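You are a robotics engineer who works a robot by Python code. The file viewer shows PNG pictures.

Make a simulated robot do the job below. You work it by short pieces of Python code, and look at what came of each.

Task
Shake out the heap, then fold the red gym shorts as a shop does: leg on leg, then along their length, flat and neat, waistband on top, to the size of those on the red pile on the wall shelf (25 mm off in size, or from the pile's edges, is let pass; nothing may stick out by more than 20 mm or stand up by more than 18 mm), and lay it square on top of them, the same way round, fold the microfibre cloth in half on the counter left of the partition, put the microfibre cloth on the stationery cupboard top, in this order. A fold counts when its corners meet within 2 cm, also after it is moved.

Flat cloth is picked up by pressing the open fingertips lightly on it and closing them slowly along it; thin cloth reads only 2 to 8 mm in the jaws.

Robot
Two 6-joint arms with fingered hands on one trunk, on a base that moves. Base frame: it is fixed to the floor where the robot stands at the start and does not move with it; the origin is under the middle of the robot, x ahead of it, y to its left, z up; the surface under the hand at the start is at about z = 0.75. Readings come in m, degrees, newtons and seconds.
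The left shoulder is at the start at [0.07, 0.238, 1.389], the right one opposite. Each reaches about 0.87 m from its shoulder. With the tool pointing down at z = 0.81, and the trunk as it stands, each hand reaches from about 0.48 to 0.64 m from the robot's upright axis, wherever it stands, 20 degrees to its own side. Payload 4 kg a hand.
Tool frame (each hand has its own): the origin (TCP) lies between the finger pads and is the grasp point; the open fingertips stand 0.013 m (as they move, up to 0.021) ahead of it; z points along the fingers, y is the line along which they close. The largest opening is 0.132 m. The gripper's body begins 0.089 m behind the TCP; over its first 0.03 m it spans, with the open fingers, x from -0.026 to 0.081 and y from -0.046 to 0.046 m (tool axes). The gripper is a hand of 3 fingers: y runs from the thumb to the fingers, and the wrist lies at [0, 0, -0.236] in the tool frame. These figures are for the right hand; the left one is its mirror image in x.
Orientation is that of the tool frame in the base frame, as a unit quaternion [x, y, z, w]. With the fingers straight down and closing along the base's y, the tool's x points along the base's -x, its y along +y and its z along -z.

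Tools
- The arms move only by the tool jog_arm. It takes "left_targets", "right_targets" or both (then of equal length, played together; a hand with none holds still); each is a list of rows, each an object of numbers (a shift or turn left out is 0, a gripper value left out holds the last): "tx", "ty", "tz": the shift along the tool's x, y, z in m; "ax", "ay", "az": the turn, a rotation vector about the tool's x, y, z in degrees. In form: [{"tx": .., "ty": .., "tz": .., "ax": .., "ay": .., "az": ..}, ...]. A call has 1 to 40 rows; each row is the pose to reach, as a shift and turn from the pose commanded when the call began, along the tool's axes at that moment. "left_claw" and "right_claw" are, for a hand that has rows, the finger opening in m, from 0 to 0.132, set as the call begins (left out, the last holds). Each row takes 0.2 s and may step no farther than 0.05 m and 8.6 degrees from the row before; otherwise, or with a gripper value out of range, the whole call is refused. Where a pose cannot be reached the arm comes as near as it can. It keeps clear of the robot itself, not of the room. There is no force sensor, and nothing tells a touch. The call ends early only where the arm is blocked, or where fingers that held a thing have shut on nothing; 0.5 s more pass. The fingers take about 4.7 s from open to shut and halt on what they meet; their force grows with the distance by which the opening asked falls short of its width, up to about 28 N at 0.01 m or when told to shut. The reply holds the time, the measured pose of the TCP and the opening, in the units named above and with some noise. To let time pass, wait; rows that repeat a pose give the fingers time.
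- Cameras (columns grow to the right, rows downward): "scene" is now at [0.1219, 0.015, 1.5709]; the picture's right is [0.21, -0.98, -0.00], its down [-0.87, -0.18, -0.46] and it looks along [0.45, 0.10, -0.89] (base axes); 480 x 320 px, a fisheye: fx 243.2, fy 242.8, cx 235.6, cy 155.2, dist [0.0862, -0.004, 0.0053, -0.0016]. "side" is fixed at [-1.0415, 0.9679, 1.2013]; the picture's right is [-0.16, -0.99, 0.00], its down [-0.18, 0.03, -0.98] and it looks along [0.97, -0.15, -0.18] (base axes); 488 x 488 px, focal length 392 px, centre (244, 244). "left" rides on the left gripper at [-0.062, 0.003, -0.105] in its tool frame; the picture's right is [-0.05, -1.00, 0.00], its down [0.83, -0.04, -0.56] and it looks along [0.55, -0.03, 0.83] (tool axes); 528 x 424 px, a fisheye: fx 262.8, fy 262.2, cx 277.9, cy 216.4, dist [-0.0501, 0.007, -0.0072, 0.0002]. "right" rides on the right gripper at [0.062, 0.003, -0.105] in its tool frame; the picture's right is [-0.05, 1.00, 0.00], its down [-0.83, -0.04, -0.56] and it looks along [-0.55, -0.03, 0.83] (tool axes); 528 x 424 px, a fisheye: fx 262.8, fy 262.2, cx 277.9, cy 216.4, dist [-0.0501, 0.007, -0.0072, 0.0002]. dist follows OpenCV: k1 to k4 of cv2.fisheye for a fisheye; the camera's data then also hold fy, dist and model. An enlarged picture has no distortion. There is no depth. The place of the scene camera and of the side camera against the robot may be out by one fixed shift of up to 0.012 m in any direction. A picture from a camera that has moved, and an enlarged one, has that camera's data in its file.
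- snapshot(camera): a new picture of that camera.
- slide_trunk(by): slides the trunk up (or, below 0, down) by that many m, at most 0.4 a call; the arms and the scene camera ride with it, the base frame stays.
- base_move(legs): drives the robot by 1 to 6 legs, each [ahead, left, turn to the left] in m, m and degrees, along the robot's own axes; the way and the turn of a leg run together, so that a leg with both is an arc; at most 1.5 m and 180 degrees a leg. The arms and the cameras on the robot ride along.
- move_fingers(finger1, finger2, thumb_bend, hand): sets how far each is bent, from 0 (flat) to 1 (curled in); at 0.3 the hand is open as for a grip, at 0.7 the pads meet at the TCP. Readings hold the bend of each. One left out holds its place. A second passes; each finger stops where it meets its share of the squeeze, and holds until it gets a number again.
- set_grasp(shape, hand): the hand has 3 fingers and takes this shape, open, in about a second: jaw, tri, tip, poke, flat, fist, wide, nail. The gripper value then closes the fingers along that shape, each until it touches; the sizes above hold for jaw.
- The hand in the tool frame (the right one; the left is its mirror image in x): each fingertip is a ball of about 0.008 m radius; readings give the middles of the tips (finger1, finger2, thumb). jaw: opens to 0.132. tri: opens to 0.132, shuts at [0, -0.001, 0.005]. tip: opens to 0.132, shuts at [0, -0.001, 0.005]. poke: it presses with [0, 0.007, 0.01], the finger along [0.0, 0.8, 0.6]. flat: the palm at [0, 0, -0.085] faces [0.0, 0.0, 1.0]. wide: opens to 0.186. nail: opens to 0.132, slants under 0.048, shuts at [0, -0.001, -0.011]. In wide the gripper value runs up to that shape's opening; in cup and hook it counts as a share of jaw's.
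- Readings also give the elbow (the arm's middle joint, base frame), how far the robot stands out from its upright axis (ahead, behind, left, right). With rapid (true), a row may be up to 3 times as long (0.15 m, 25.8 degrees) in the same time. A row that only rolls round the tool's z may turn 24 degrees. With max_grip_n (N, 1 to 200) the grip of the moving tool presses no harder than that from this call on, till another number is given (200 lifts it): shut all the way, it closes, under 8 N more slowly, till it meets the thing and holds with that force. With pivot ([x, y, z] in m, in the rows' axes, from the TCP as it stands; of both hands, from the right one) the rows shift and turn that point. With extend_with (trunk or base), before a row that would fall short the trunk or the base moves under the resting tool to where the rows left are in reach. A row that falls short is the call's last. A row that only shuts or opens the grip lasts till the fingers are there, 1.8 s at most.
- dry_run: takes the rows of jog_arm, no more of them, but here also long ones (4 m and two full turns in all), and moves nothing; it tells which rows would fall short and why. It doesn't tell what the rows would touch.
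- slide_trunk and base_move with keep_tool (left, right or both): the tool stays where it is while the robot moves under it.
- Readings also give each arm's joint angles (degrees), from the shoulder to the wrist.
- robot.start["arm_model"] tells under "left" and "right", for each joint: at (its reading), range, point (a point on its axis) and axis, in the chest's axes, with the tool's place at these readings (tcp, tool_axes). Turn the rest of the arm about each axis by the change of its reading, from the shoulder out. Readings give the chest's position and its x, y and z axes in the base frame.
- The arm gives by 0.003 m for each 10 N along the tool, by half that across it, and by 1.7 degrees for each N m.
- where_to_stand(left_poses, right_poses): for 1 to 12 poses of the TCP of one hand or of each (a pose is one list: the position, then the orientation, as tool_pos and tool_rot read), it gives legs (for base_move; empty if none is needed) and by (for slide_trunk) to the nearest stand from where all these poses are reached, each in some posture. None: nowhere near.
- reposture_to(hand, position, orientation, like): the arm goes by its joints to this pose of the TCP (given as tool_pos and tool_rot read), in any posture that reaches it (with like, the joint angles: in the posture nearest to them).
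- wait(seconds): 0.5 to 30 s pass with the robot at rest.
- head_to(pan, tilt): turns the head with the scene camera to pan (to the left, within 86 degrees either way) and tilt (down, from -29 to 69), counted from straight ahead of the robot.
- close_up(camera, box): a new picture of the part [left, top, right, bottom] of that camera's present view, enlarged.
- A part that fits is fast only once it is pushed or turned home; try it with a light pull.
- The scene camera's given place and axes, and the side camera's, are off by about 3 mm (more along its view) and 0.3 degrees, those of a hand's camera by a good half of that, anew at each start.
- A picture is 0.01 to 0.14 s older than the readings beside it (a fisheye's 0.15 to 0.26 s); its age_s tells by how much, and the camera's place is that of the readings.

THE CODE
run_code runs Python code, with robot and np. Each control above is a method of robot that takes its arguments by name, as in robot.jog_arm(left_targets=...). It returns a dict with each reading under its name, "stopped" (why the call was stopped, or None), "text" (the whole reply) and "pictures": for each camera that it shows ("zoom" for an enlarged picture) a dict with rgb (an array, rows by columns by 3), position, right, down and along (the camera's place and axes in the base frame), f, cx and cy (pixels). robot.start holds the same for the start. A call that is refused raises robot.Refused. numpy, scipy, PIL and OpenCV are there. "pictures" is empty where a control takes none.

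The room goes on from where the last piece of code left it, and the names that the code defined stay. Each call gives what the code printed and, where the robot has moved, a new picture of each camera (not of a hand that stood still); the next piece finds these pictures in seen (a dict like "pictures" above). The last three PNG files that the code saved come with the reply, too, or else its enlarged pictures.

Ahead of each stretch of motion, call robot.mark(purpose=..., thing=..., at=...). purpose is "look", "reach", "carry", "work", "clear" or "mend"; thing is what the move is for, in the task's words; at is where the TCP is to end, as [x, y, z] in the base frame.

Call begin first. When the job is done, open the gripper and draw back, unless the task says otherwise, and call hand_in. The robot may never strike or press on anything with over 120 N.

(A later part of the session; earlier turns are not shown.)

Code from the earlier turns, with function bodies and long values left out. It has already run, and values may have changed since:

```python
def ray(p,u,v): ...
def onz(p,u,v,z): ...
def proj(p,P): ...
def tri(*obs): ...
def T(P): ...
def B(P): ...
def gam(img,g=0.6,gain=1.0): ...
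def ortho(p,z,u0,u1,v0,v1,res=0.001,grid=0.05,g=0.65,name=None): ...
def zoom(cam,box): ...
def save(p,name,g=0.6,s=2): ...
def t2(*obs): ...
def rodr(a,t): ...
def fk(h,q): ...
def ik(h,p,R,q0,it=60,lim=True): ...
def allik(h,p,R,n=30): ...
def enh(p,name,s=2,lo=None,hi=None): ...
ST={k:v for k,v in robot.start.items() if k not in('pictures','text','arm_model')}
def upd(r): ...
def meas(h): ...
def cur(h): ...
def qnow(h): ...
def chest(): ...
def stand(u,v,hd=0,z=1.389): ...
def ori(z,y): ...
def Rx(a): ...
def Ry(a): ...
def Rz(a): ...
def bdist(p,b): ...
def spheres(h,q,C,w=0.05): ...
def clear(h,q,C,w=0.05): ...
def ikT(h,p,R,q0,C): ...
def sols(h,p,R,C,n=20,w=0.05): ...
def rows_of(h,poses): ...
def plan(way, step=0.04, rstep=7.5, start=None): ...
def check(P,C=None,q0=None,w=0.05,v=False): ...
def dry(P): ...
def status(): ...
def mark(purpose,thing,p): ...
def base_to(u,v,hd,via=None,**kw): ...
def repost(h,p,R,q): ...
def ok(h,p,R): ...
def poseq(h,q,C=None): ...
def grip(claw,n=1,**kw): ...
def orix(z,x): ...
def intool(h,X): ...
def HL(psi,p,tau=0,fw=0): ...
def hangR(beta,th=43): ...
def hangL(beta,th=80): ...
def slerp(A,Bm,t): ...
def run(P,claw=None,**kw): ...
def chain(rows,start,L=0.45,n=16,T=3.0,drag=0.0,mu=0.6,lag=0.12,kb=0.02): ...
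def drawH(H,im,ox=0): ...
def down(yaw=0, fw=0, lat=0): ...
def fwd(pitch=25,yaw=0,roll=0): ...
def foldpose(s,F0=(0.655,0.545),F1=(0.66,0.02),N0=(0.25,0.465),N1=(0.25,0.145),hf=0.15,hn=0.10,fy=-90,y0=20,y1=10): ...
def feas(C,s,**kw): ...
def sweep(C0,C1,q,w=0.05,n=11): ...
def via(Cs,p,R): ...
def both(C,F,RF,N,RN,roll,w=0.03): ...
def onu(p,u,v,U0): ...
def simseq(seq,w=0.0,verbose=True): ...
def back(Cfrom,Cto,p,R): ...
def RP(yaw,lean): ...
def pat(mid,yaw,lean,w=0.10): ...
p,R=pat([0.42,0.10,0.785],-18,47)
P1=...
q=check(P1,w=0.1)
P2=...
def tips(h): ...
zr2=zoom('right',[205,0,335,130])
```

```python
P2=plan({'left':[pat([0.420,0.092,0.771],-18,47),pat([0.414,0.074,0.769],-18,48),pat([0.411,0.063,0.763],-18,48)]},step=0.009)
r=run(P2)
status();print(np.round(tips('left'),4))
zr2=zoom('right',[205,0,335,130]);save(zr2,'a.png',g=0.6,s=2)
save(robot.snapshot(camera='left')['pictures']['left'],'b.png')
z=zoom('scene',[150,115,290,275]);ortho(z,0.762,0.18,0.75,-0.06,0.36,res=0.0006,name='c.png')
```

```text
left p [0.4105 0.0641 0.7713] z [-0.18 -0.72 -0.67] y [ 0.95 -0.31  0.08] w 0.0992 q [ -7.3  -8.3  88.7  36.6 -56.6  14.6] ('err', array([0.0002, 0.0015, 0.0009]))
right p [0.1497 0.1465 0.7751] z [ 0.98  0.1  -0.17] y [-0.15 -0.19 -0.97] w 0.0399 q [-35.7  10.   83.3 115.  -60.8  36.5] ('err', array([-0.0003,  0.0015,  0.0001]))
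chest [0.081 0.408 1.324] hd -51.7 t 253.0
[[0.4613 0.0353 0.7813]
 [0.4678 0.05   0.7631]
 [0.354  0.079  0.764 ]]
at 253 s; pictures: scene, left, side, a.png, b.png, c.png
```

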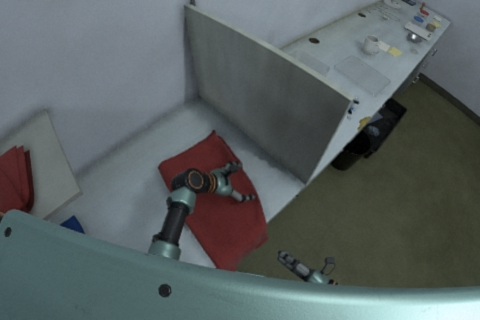

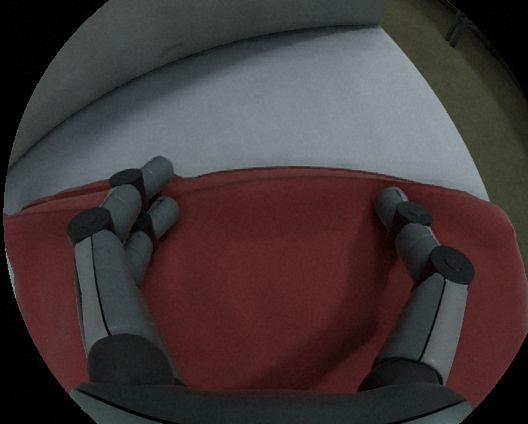

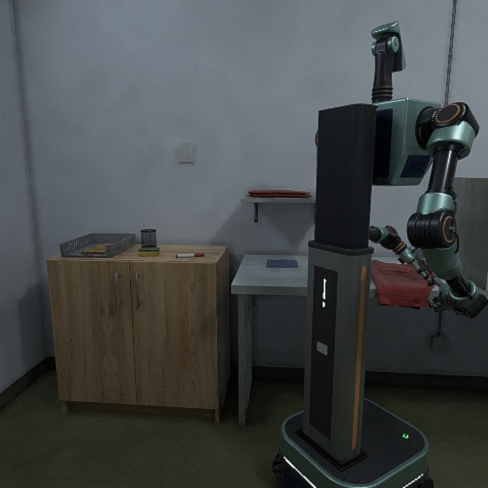

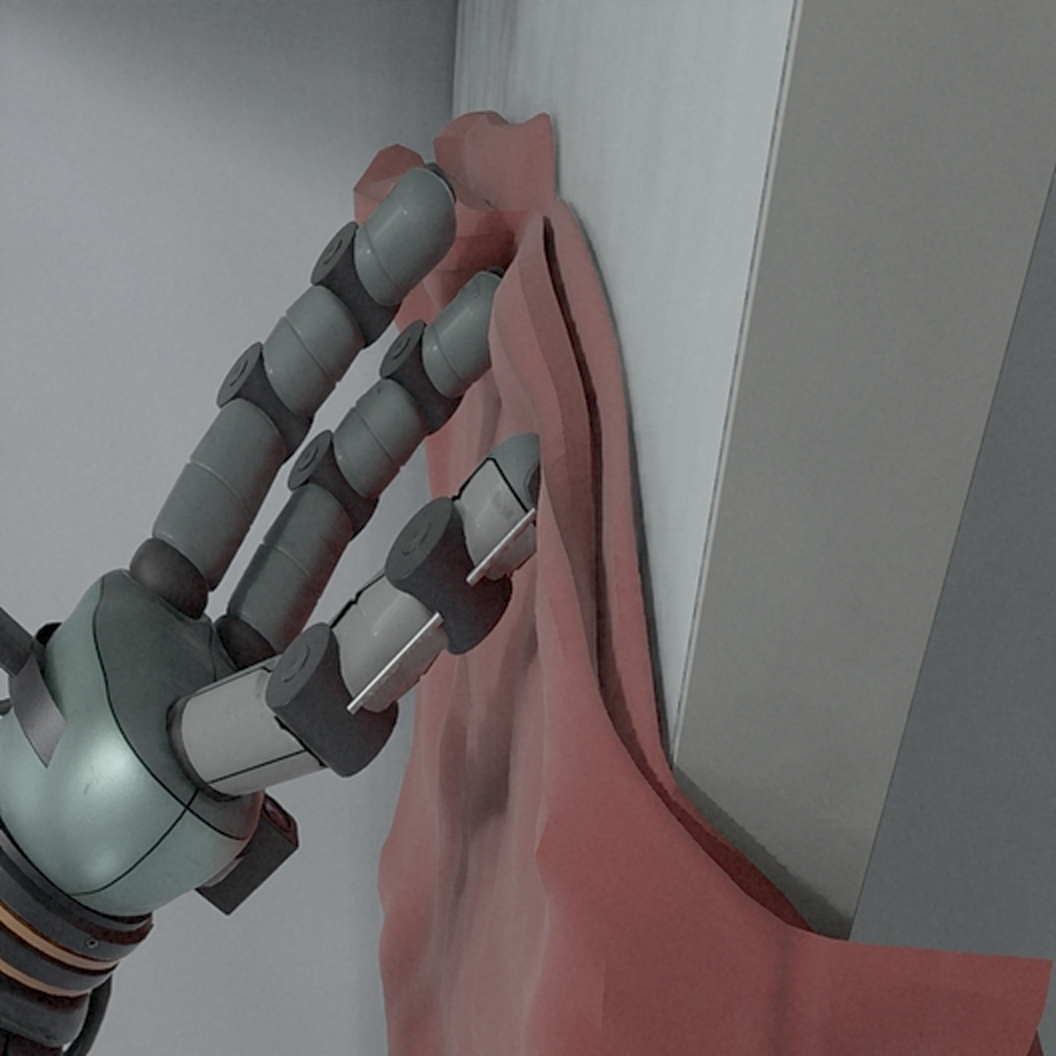

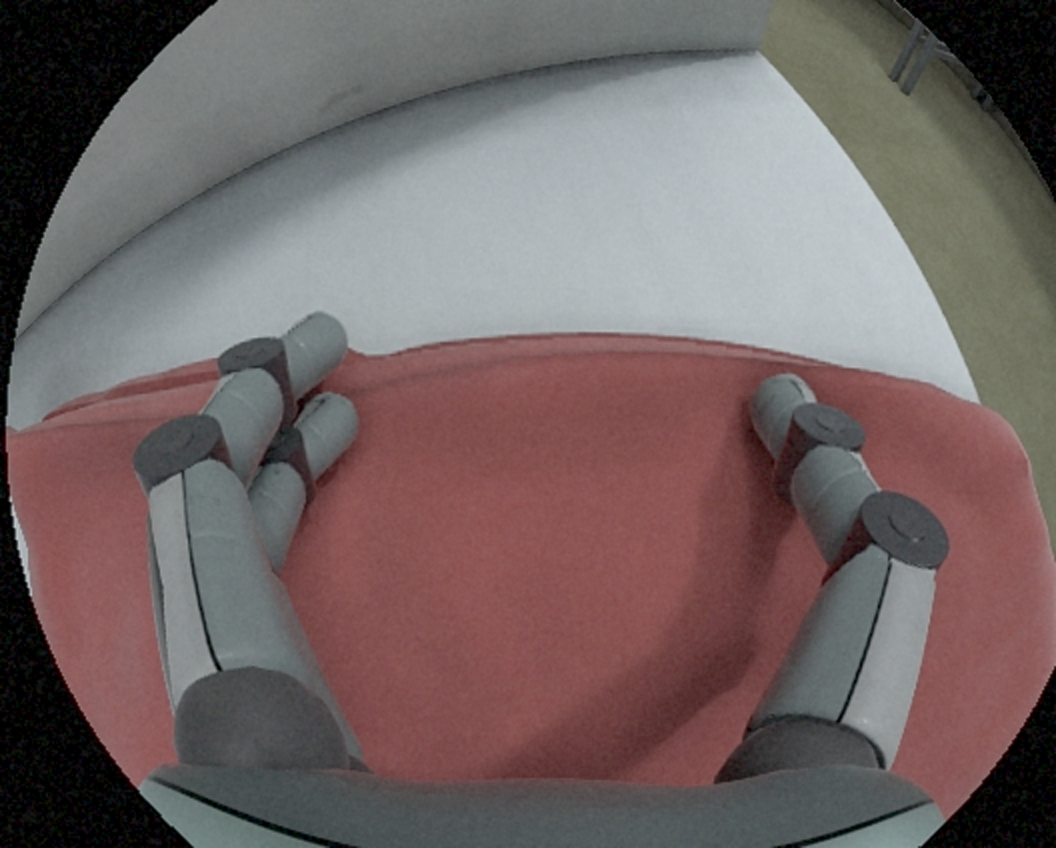

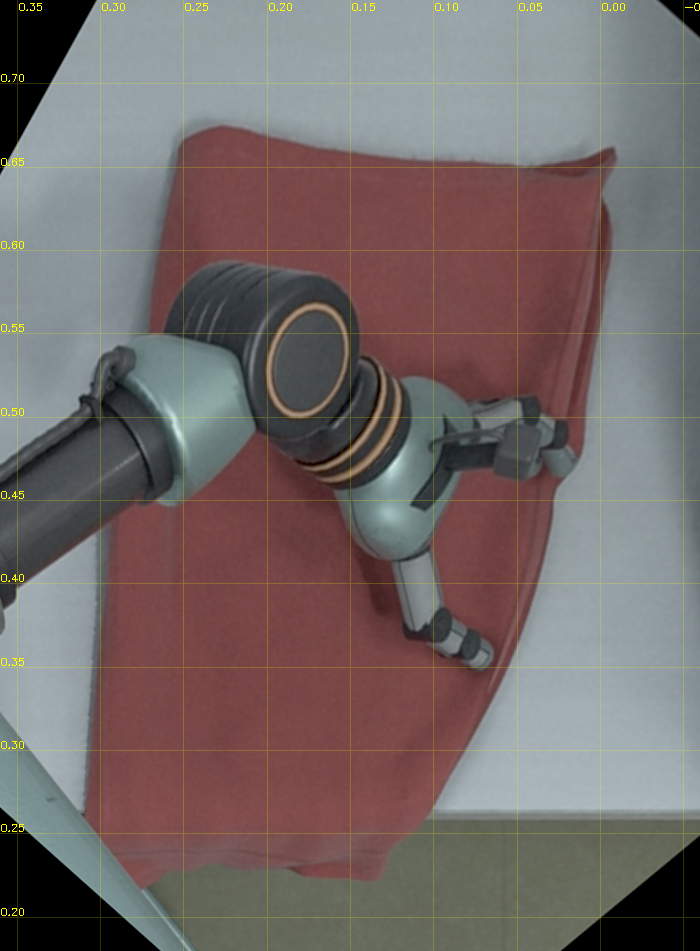

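```python
P1=plan({'left':[pat([0.415,0.070,0.790],-18,47),pat([0.53,0.075,0.805],-12,38,0.06),pat([0.553,0.068,0.785],-10,35,0.06)]},step=[0.027,0.04,0.02])
check(P1,w=0.1)
mark('work','red gym shorts: smooth the side edge flat',P1['left'][-1][0])
r=run({'left':P1['left'][:1]})
r=run({'left':P1['left'][1:]},claw={'left':0.06})
status();print(np.round(tips('left'),4))
zr2=zoom('right',[205,0,335,130]);save(zr2,'a.png',g=0.6,s=2)
save(robot.snapshot(camera='left')['pictures']['left'],'b.png')
z=zoom('scene',[150,115,290,275]);ortho(z,0.762,0.18,0.75,-0.06,0.36,res=0.0006,name='c.png')
```

```text
left rows 7 ikerr 0.0000 maxdq 6 clear (0.077, 'counter', 'palm', 0) qend [  8.   2.  83.  26. -65.  34.]
left p [0.5522 0.0663 0.7927] z [-0.03 -0.58 -0.82] y [ 0.98 -0.17  0.09] w 0.0593 q [  7.4   1.6  83.7  26.5 -65.2  34.7] ('err', array([0.0003, 0.0005, 0.0006]))
right p [0.15   0.1462 0.775 ] z [ 0.98  0.1  -0.17] y [-0.15 -0.19 -0.97] w 0.0399 q [-35.7  10.   83.3 115.  -60.8  36.5] ('err', array([-0.    ,  0.0012,  0.    ]))
chest [0.081 0.407 1.324] hd -51.7 t 255.6
[[0.587  0.0472 0.7988]
 [0.5908 0.0671 0.7851]
 [0.5129 0.071  0.7861]]
at 256 s; pictures: scene, left, side, a.png, b.png, c.png
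```

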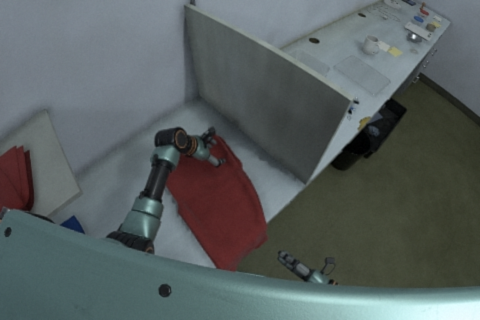

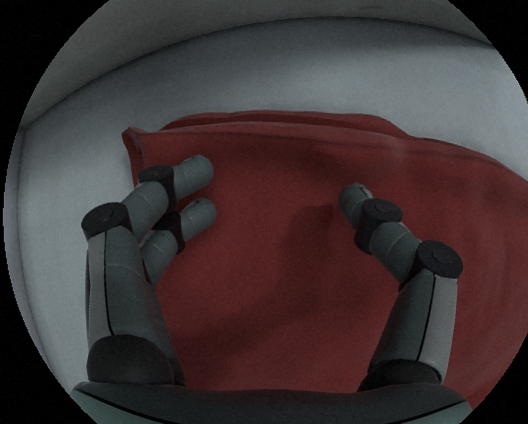

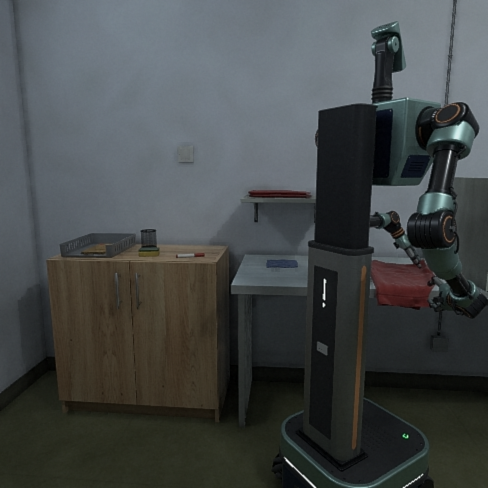

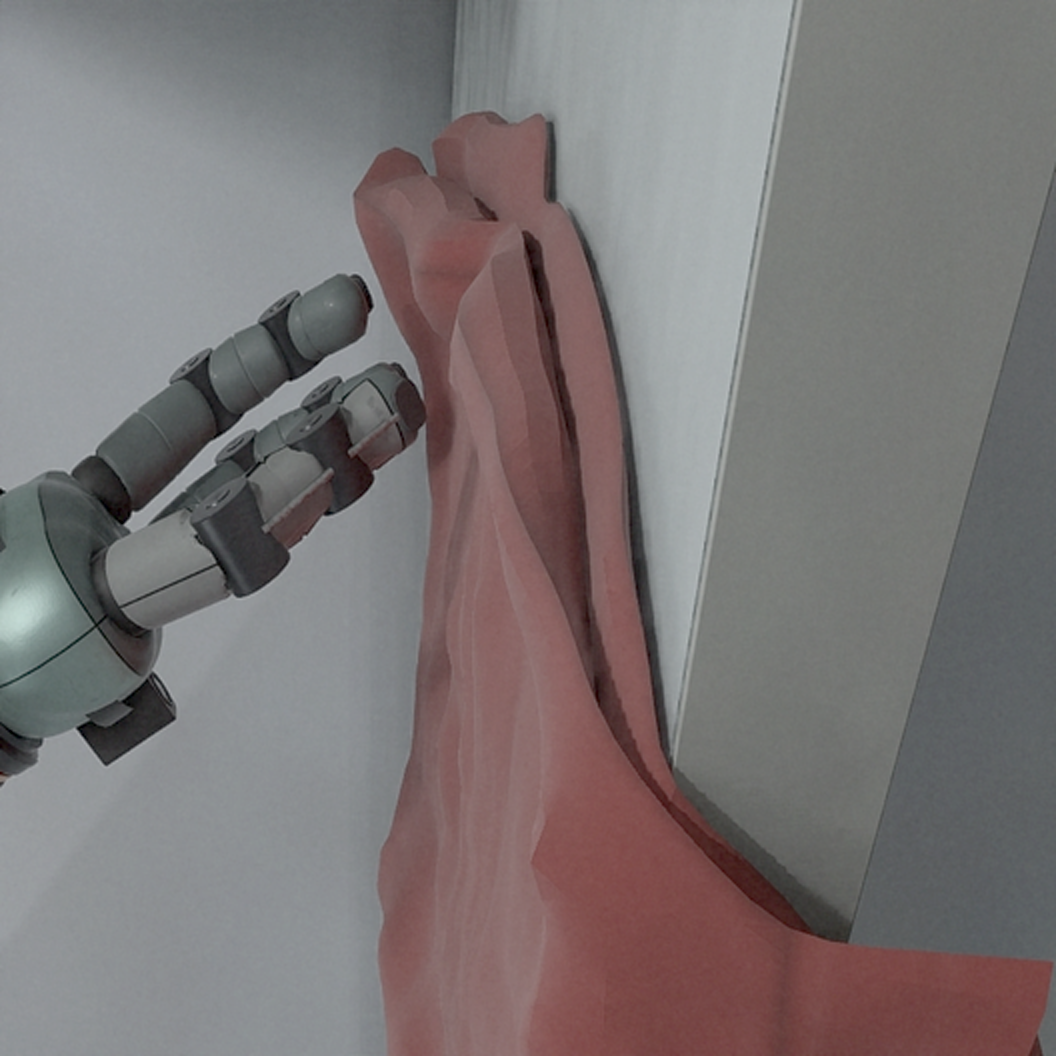

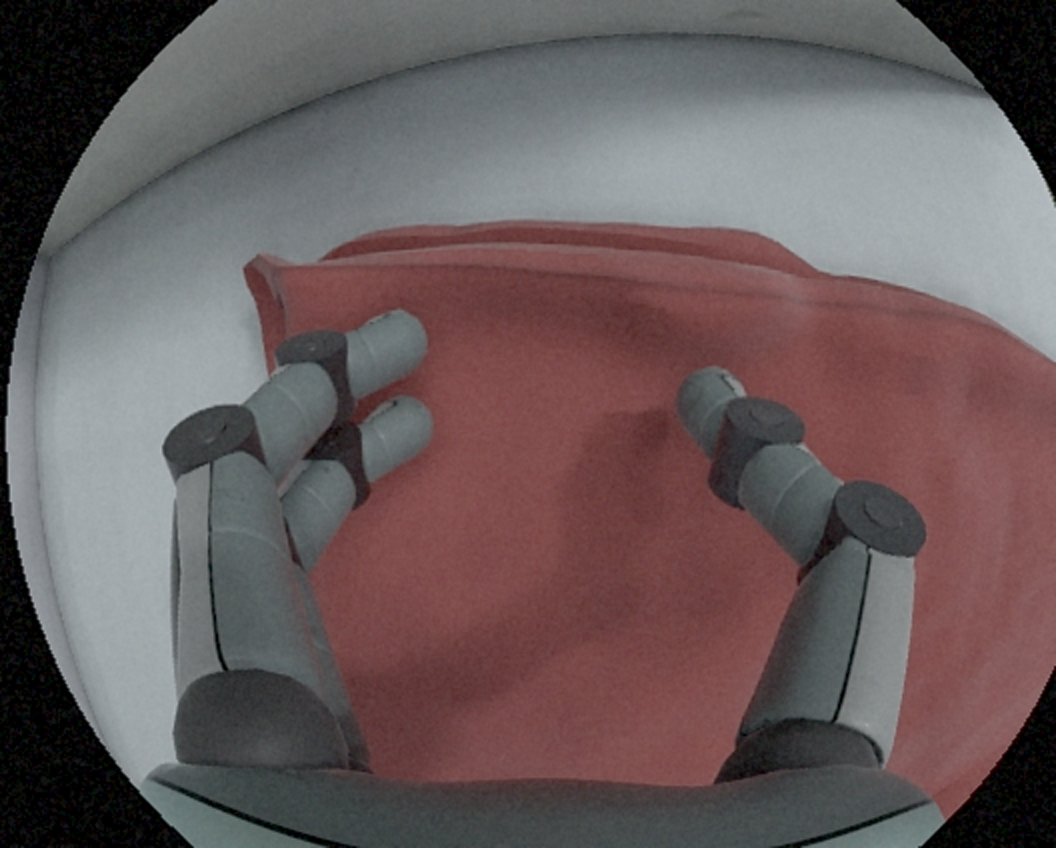

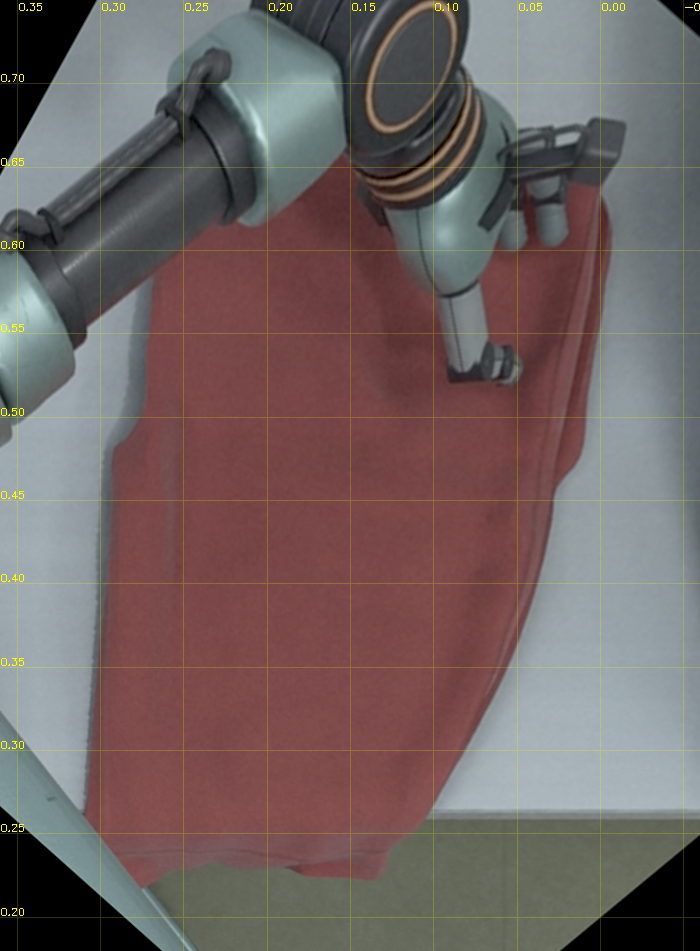

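```python
status()
P2=plan({'left':[pat([0.551,0.058,0.773],-10,35,0.06),pat([0.546,0.034,0.770],-10,35,0.06),pat([0.545,0.025,0.7625],-10,35,0.06)]},step=0.009)
check(P2,w=0.06)
r=run(P2)
status();print(np.round(tips('left'),4))
zr2=zoom('right',[215,0,305,70]);save(zr2,'a.png',g=0.6,s=2)
save(robot.snapshot(camera='left')['pictures']['left'],'b.png')
z=zoom('scene',[150,115,290,275]);ortho(z,0.762,0.18,0.75,-0.06,0.36,res=0.0006,name='c.png')
```

```text
left p [0.5522 0.0663 0.7927] z [-0.03 -0.58 -0.82] y [ 0.98 -0.17  0.09] w 0.0593 q [  7.4   1.6  83.7  26.5 -65.2  34.7] ('err', array([0.0003, 0.0005, 0.0006]))
right p [0.15   0.1462 0.775 ] z [ 0.98  0.1  -0.17] y [-0.15 -0.19 -0.97] w 0.0399 q [-35.7  10.   83.3 115.  -60.8  36.5] ('err', array([-0.    ,  0.0012,  0.    ]))
chest [0.081 0.407 1.324] hd -51.7 t 255.6
left rows 7 ikerr 0.0001 maxdq 3 clear (0.079, 'counter', 'palm', 6) qend [ 14.  -3.  71.  23. -59.  33.]
left p [0.5441 0.0239 0.7713] z [-0.03 -0.58 -0.82] y [ 0.98 -0.17  0.09] w 0.0593 q [ 13.4  -2.8  72.1  23.  -59.7  33. ] ('err', array([0.0002, 0.0011, 0.0017]))
right p [0.1498 0.1463 0.7751] z [ 0.98  0.1  -0.17] y [-0.15 -0.19 -0.97] w 0.0399 q [-35.7  10.   83.3 115.  -60.8  36.5] ('err', array([-0.0002,  0.0013,  0.0001]))
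chest [0.081 0.407 1.324] hd -51.7 t 257.4
[[0.5789 0.0049 0.7775]
 [0.5828 0.0248 0.7638]
 [0.5048 0.0287 0.7646]]
at 257 s; pictures: scene, left, side, a.png, b.png, c.png
```

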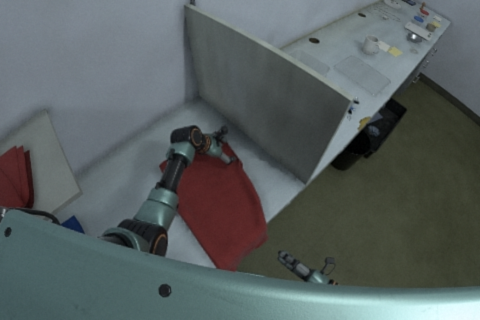

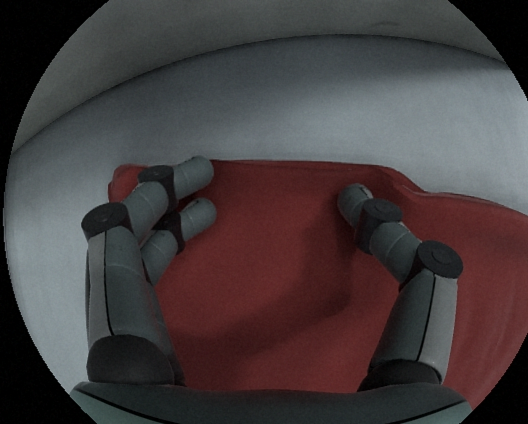

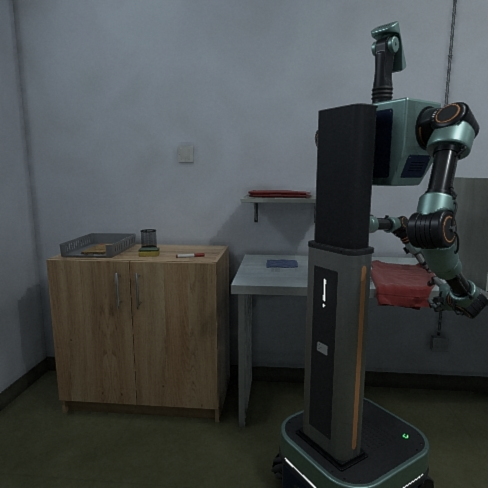

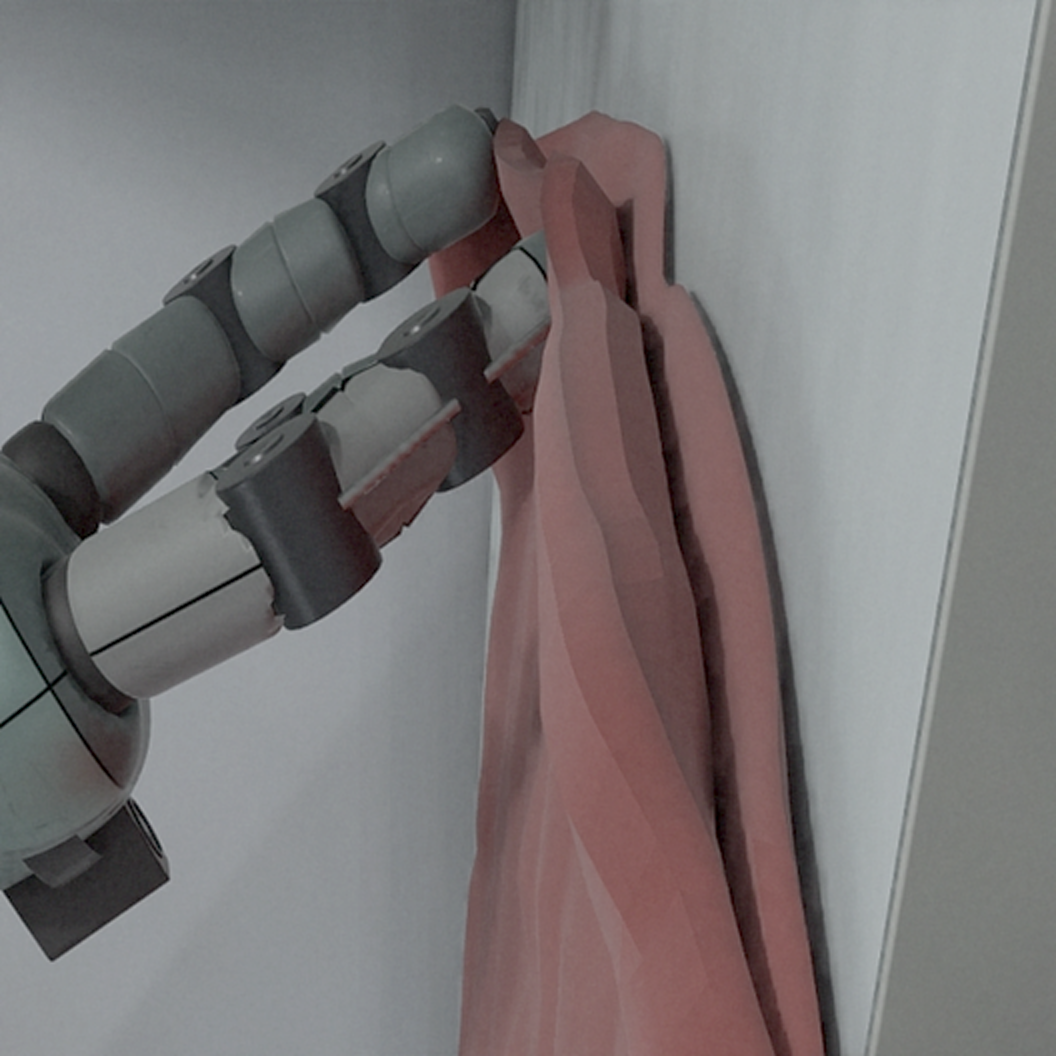

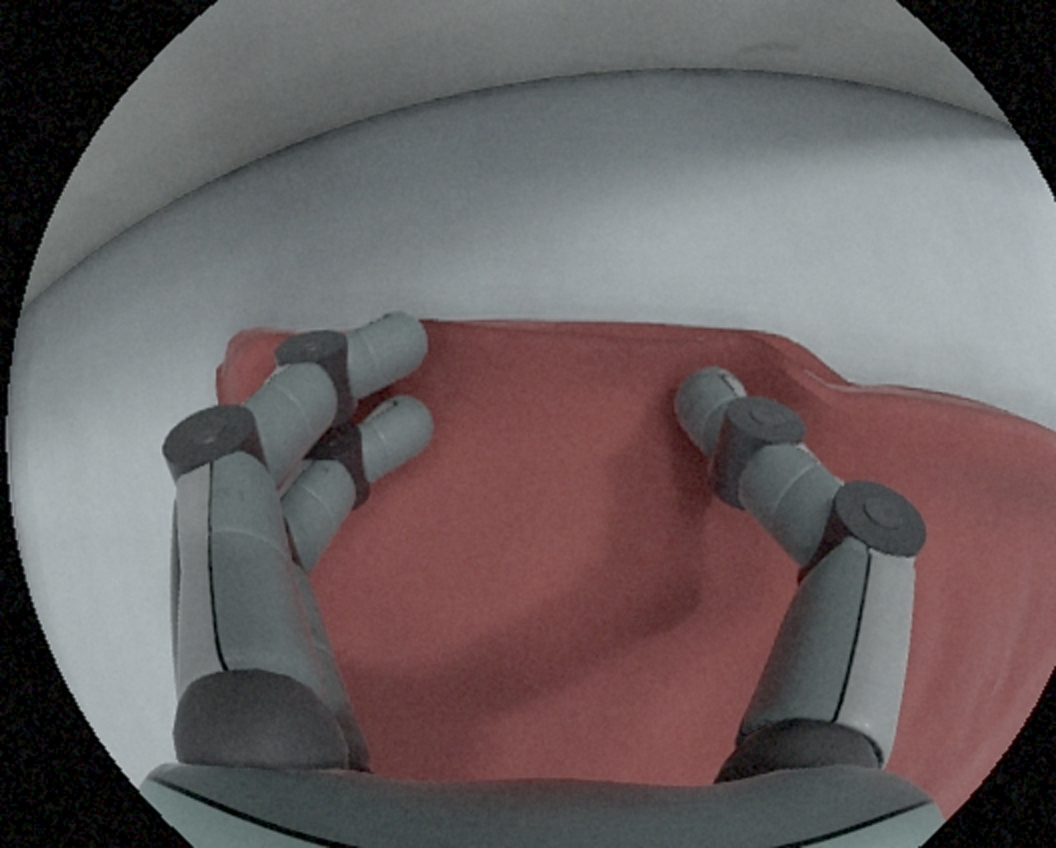

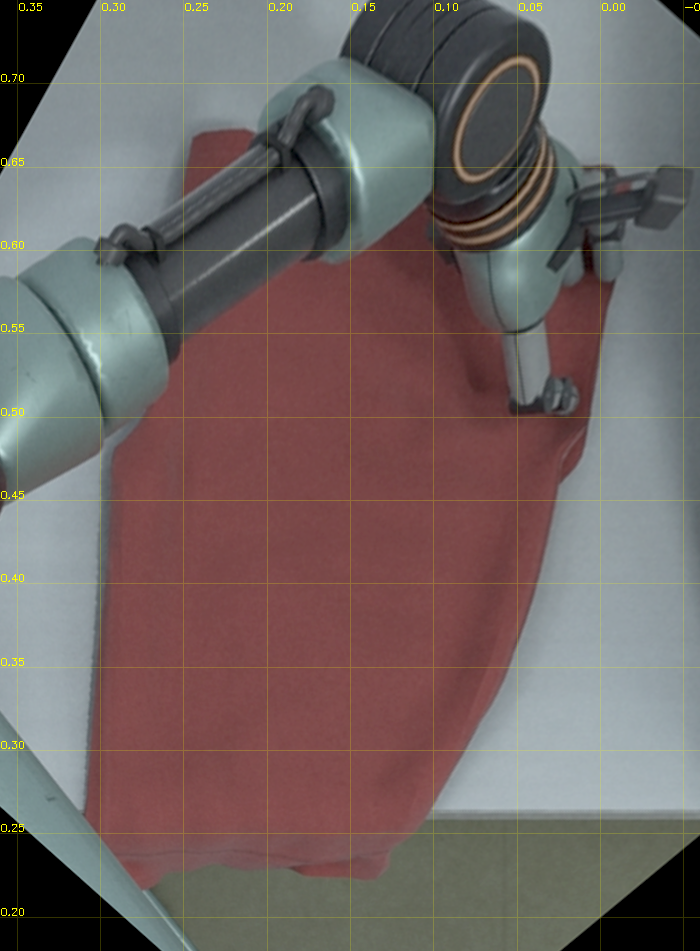

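```python
P1=plan({'left':[pat([0.545,0.030,0.795],-10,35,0.06),pat([0.585,0.028,0.815],-10,24,0.06)]},step=[0.033,0.025])
check(P1,w=0.06)
r=run(P1)
status();print(np.round(tips('left'),4))
zr2=zoom('right',[215,0,305,70]);save(zr2,'a.png',g=0.6,s=2)
pl=robot.snapshot(camera='left')['pictures']['left'];save(pl,'b.png')
zl=zoom('left',[130,110,330,310]);save(zl,'c.png',g=0.6,s=2);print(T(pl['position']))
```

```text
left rows 3 ikerr 0.0000 maxdq 6 clear (0.074, 'part', 'cam', 2) qend [ 23.  -2.  71.  14. -76.  40.]
left p [0.5842 0.0256 0.822 ] z [-0.01 -0.41 -0.91] y [ 0.98 -0.17  0.06] w 0.0597 q [ 22.4  -2.3  73.   13.3 -76.6  40.7] ('err', array([0.0002, 0.0011, 0.0005]))
right p [0.1502 0.146  0.7749] z [ 0.98  0.1  -0.17] y [-0.15 -0.19 -0.97] w 0.0399 q [-35.8  10.   83.4 115.1 -60.8  36.5] ('err', array([ 0.0002,  0.001 , -0.0001]))
chest [0.082 0.406 1.324] hd -51.7 t 258.4
[[0.6192 0.0063 0.8247]
 [0.6229 0.0285 0.8153]
 [0.5448 0.0308 0.8159]]
[0.5778 0.0124 0.9427]
at 258 s; pictures: scene, left, side, a.png, b.png, c.png
```

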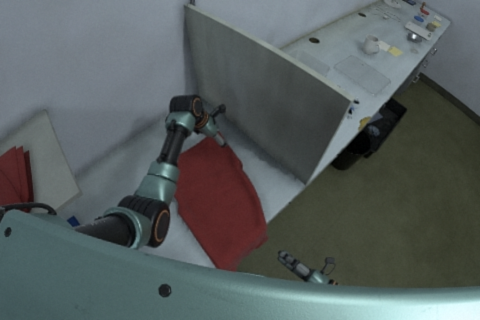

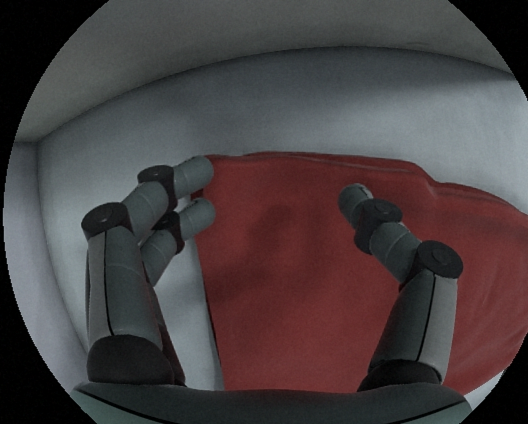

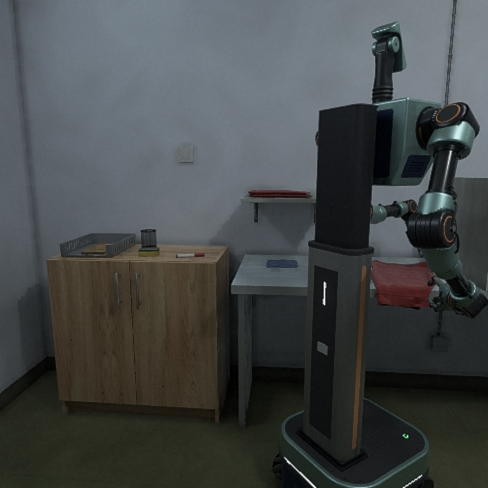

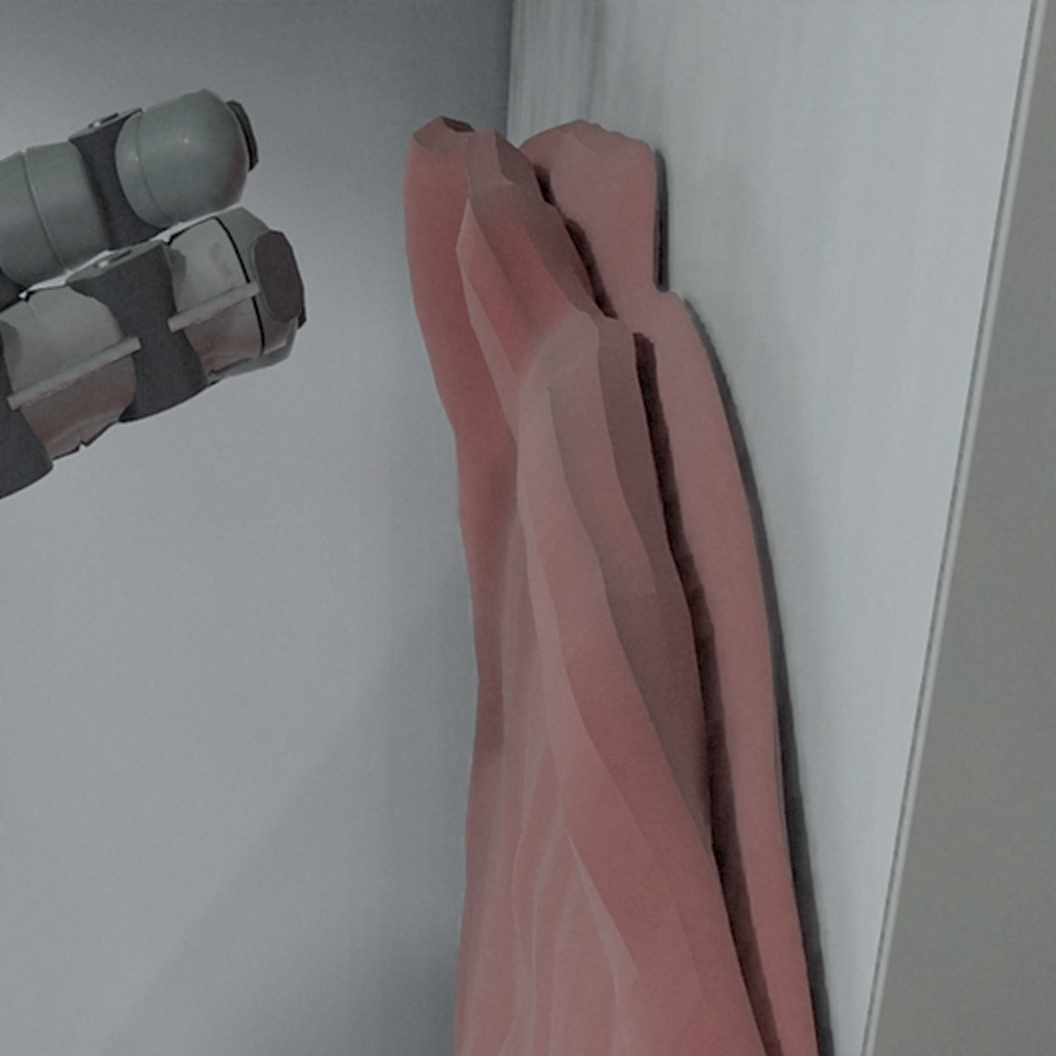

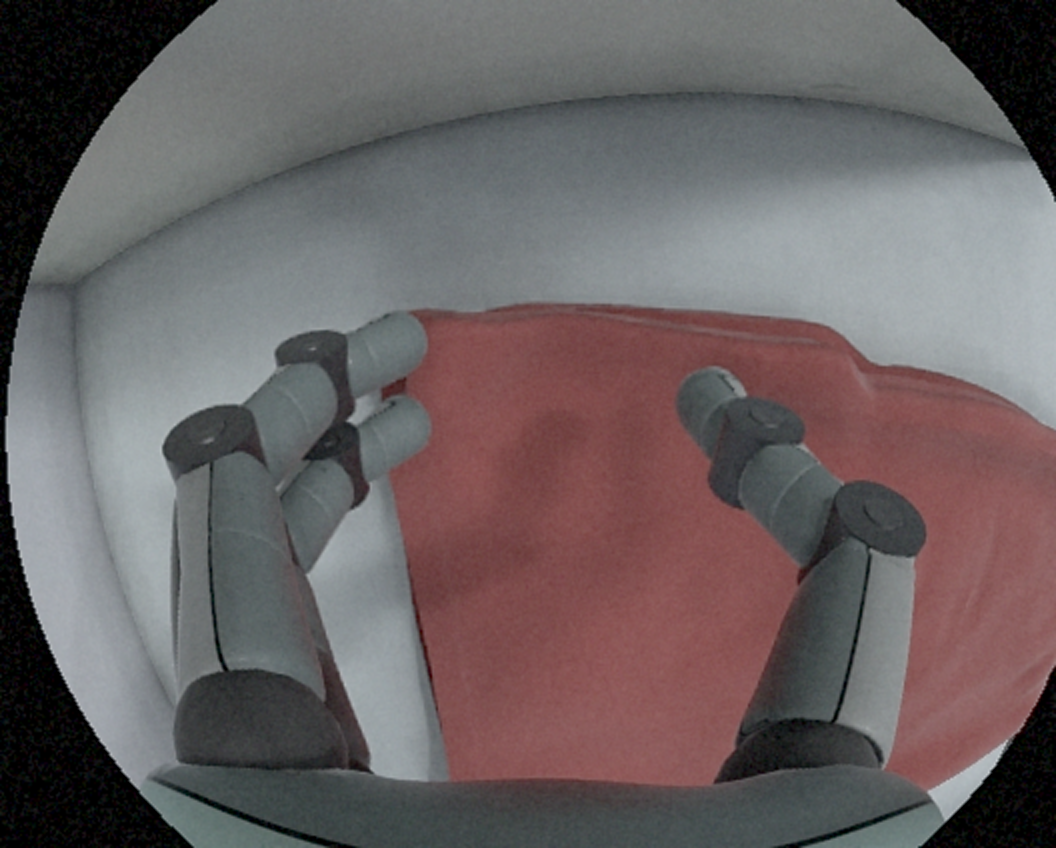

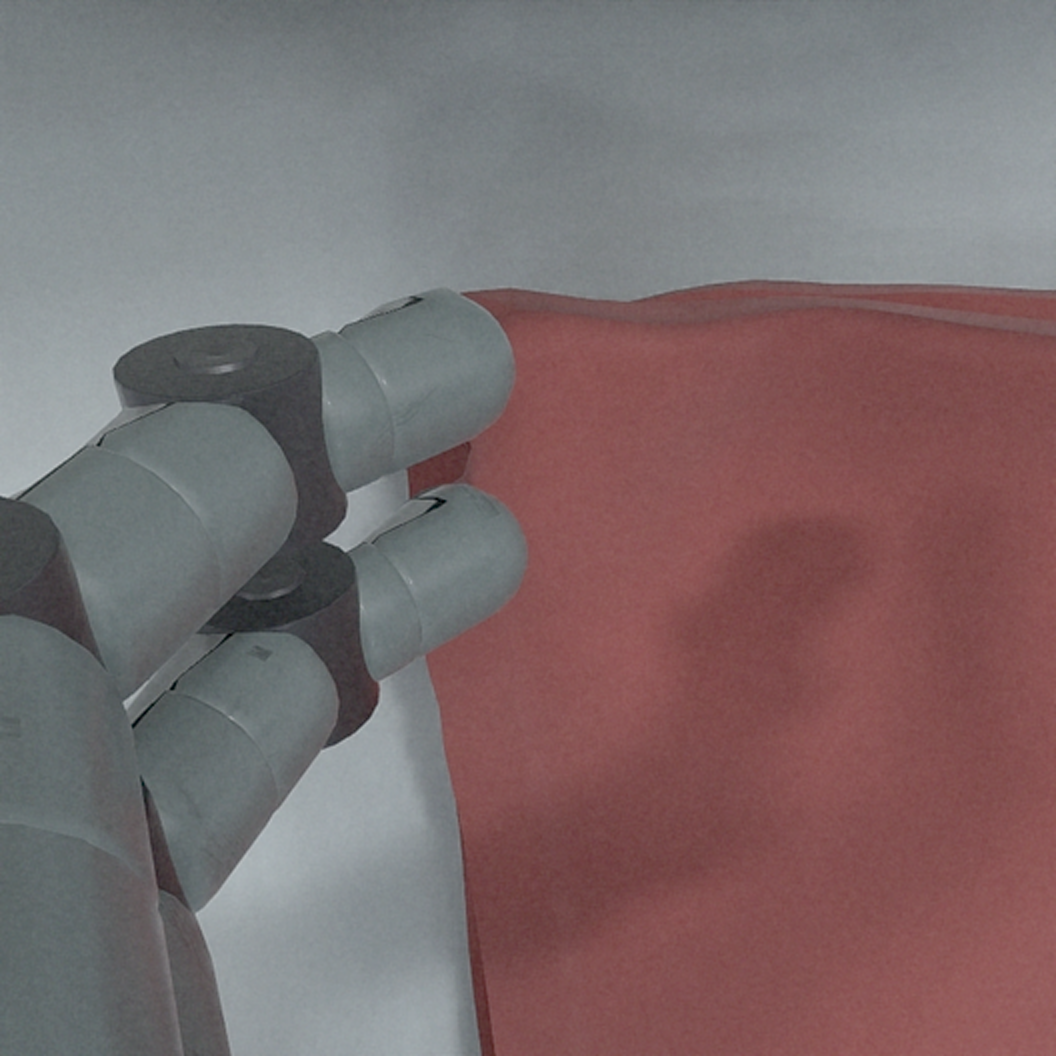

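```python
P2=plan({'left':[pat([0.586,0.031,0.795],-10,14,0.06),pat([0.586,0.031,0.7625],-10,12,0.06)]},step=[0.02,0.011])
check(P2,w=0.06)
mark('work','red gym shorts: press the hem corner flat',P2['left'][-1][0])
r=run(P2)
status();print(np.round(tips('left'),4))
zr2=zoom('right',[215,0,305,70]);save(zr2,'a.png',g=0.6,s=2)
zl=zoom('left',[130,110,330,310]);save(zl,'c.png',g=0.6,s=2)
```

```text
left rows 5 ikerr 0.0000 maxdq 7 clear (0.05, 'part', 'cam', 4) qend [ 33.  -5.  50.   3. -73.  43.]
left p [0.5849 0.0269 0.7702] z [-0.   -0.21 -0.98] y [ 0.98 -0.17  0.03] w 0.0597 q [ 31.5  -4.9  51.9   3.4 -73.6  43.2] ('err', array([-0.0001,  0.0007,  0.0021]))
right p [0.1495 0.1463 0.7751] z [ 0.98  0.1  -0.17] y [-0.15 -0.19 -0.97] w 0.0399 q [-35.8  10.   83.3 115.1 -60.8  36.4] ('err', array([-0.0005,  0.0013,  0.0001]))
chest [0.081 0.407 1.324] hd -51.7 t 259.8
[[0.6201 0.0077 0.7692]
 [0.6235 0.0314 0.7645]
 [0.5455 0.033  0.765 ]]
at 260 s; pictures: scene, left, side, a.png, c.png
```

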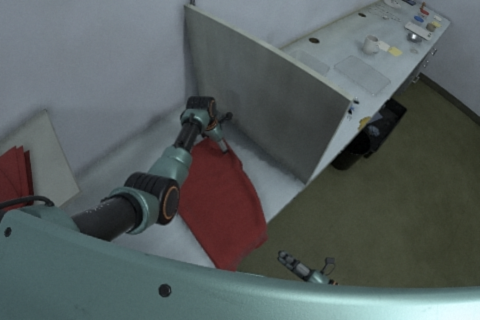

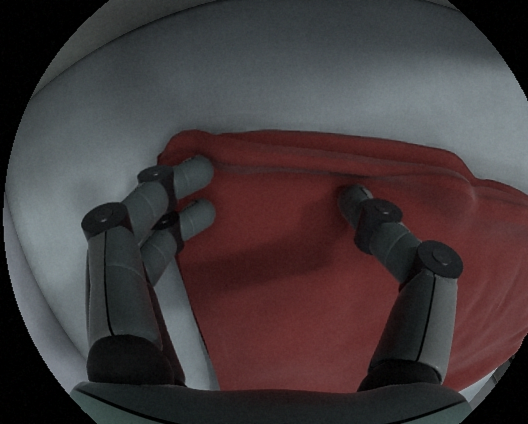

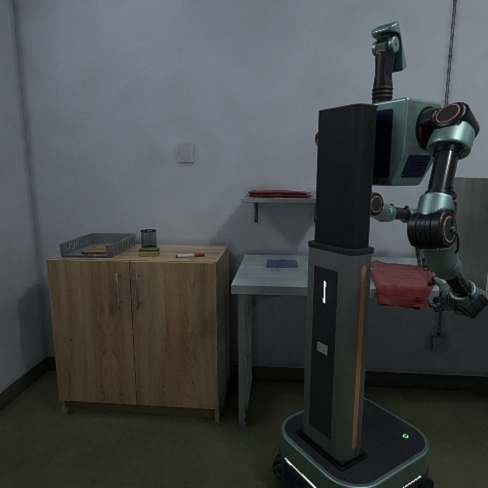

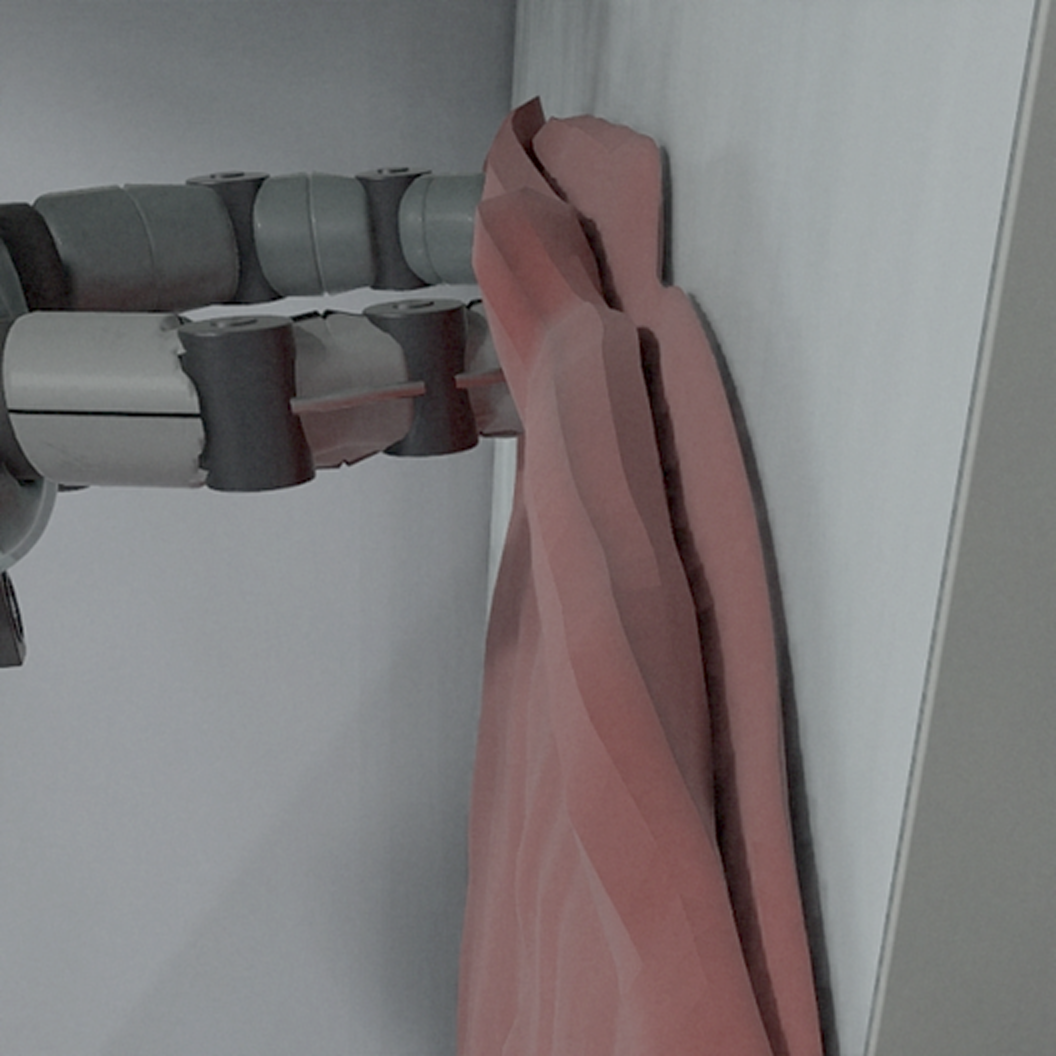

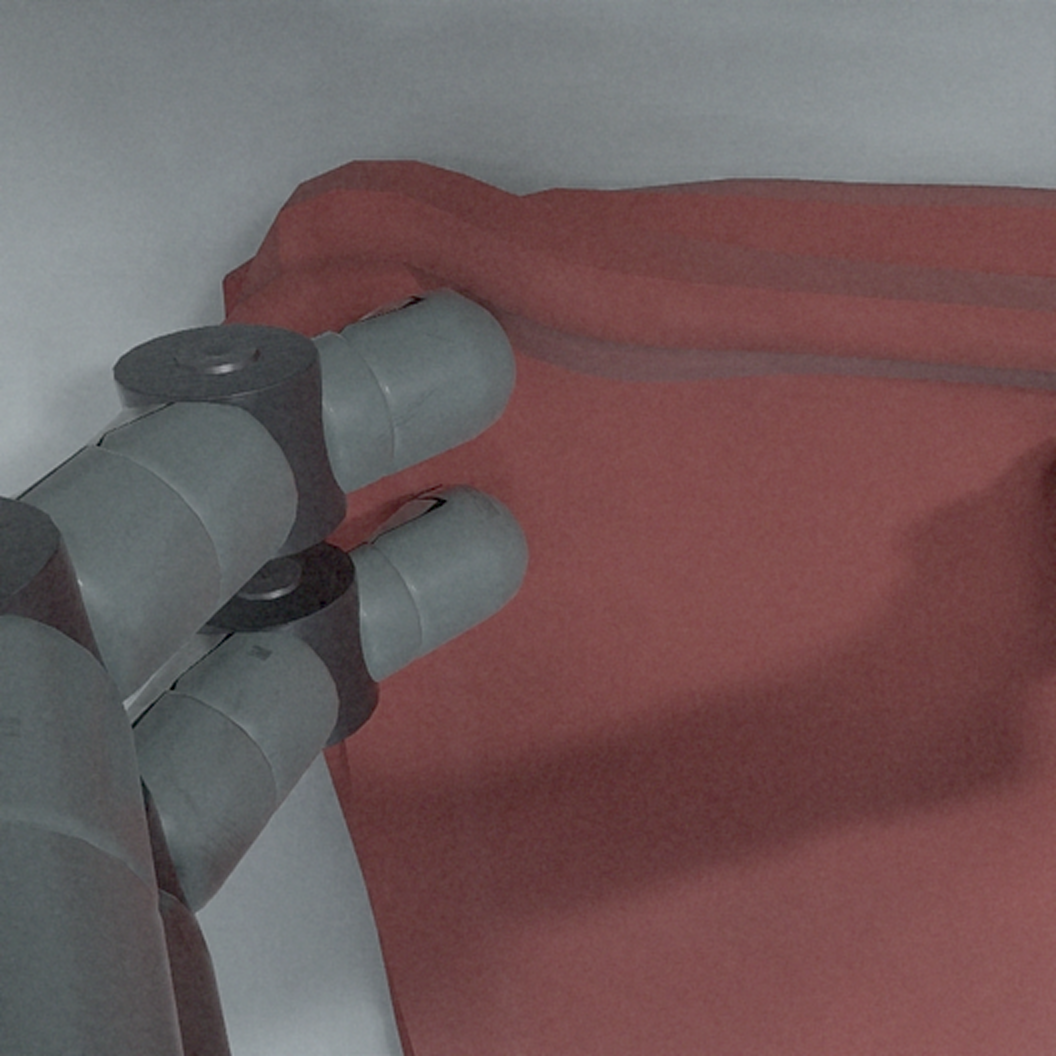

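```python
P1=plan({'left':[pat([0.586,0.034,0.795],-10,14,0.06),pat([0.555,0.060,0.815],-10,32,0.06)]},step=[0.033,0.025])
check(P1,w=0.06)
r=run(P1)
status();print(np.round(tips('left'),4))
zr2=zoom('right',[215,0,305,70]);save(zr2,'a.png',g=0.6,s=2)
zl=zoom('left',[120,20,440,260]);save(zl,'b.png',g=0.6,s=2)
zs=zoom('scene',[185,120,265,200]);save(zs,'c.png',g=0.6,s=2)
```

```text
left rows 4 ikerr 0.0001 maxdq 11 clear (0.058, 'part', 'cam', 0) qend [ 11.  -0.  86.  22. -72.  38.]
left p [0.5542 0.0583 0.8225] z [-0.02 -0.54 -0.84] y [ 0.98 -0.17  0.08] w 0.0604 q [  9.9  -0.1  87.3  21.3 -72.6  38.5] ('err', array([0.0002, 0.0009, 0.0005]))
right p [0.1499 0.146  0.775 ] z [ 0.98  0.1  -0.17] y [-0.15 -0.19 -0.97] w 0.0399 q [-35.7  10.   83.3 115.  -60.8  36.5] ('err', array([-0.0001,  0.001 ,  0.    ]))
chest [0.081 0.407 1.324] hd -51.7 t 261.1
[[0.589  0.0392 0.8279]
 [0.5928 0.0598 0.8153]
 [0.5148 0.0631 0.8158]]
at 261 s; pictures: scene, left, side, a.png, b.png, c.png
```

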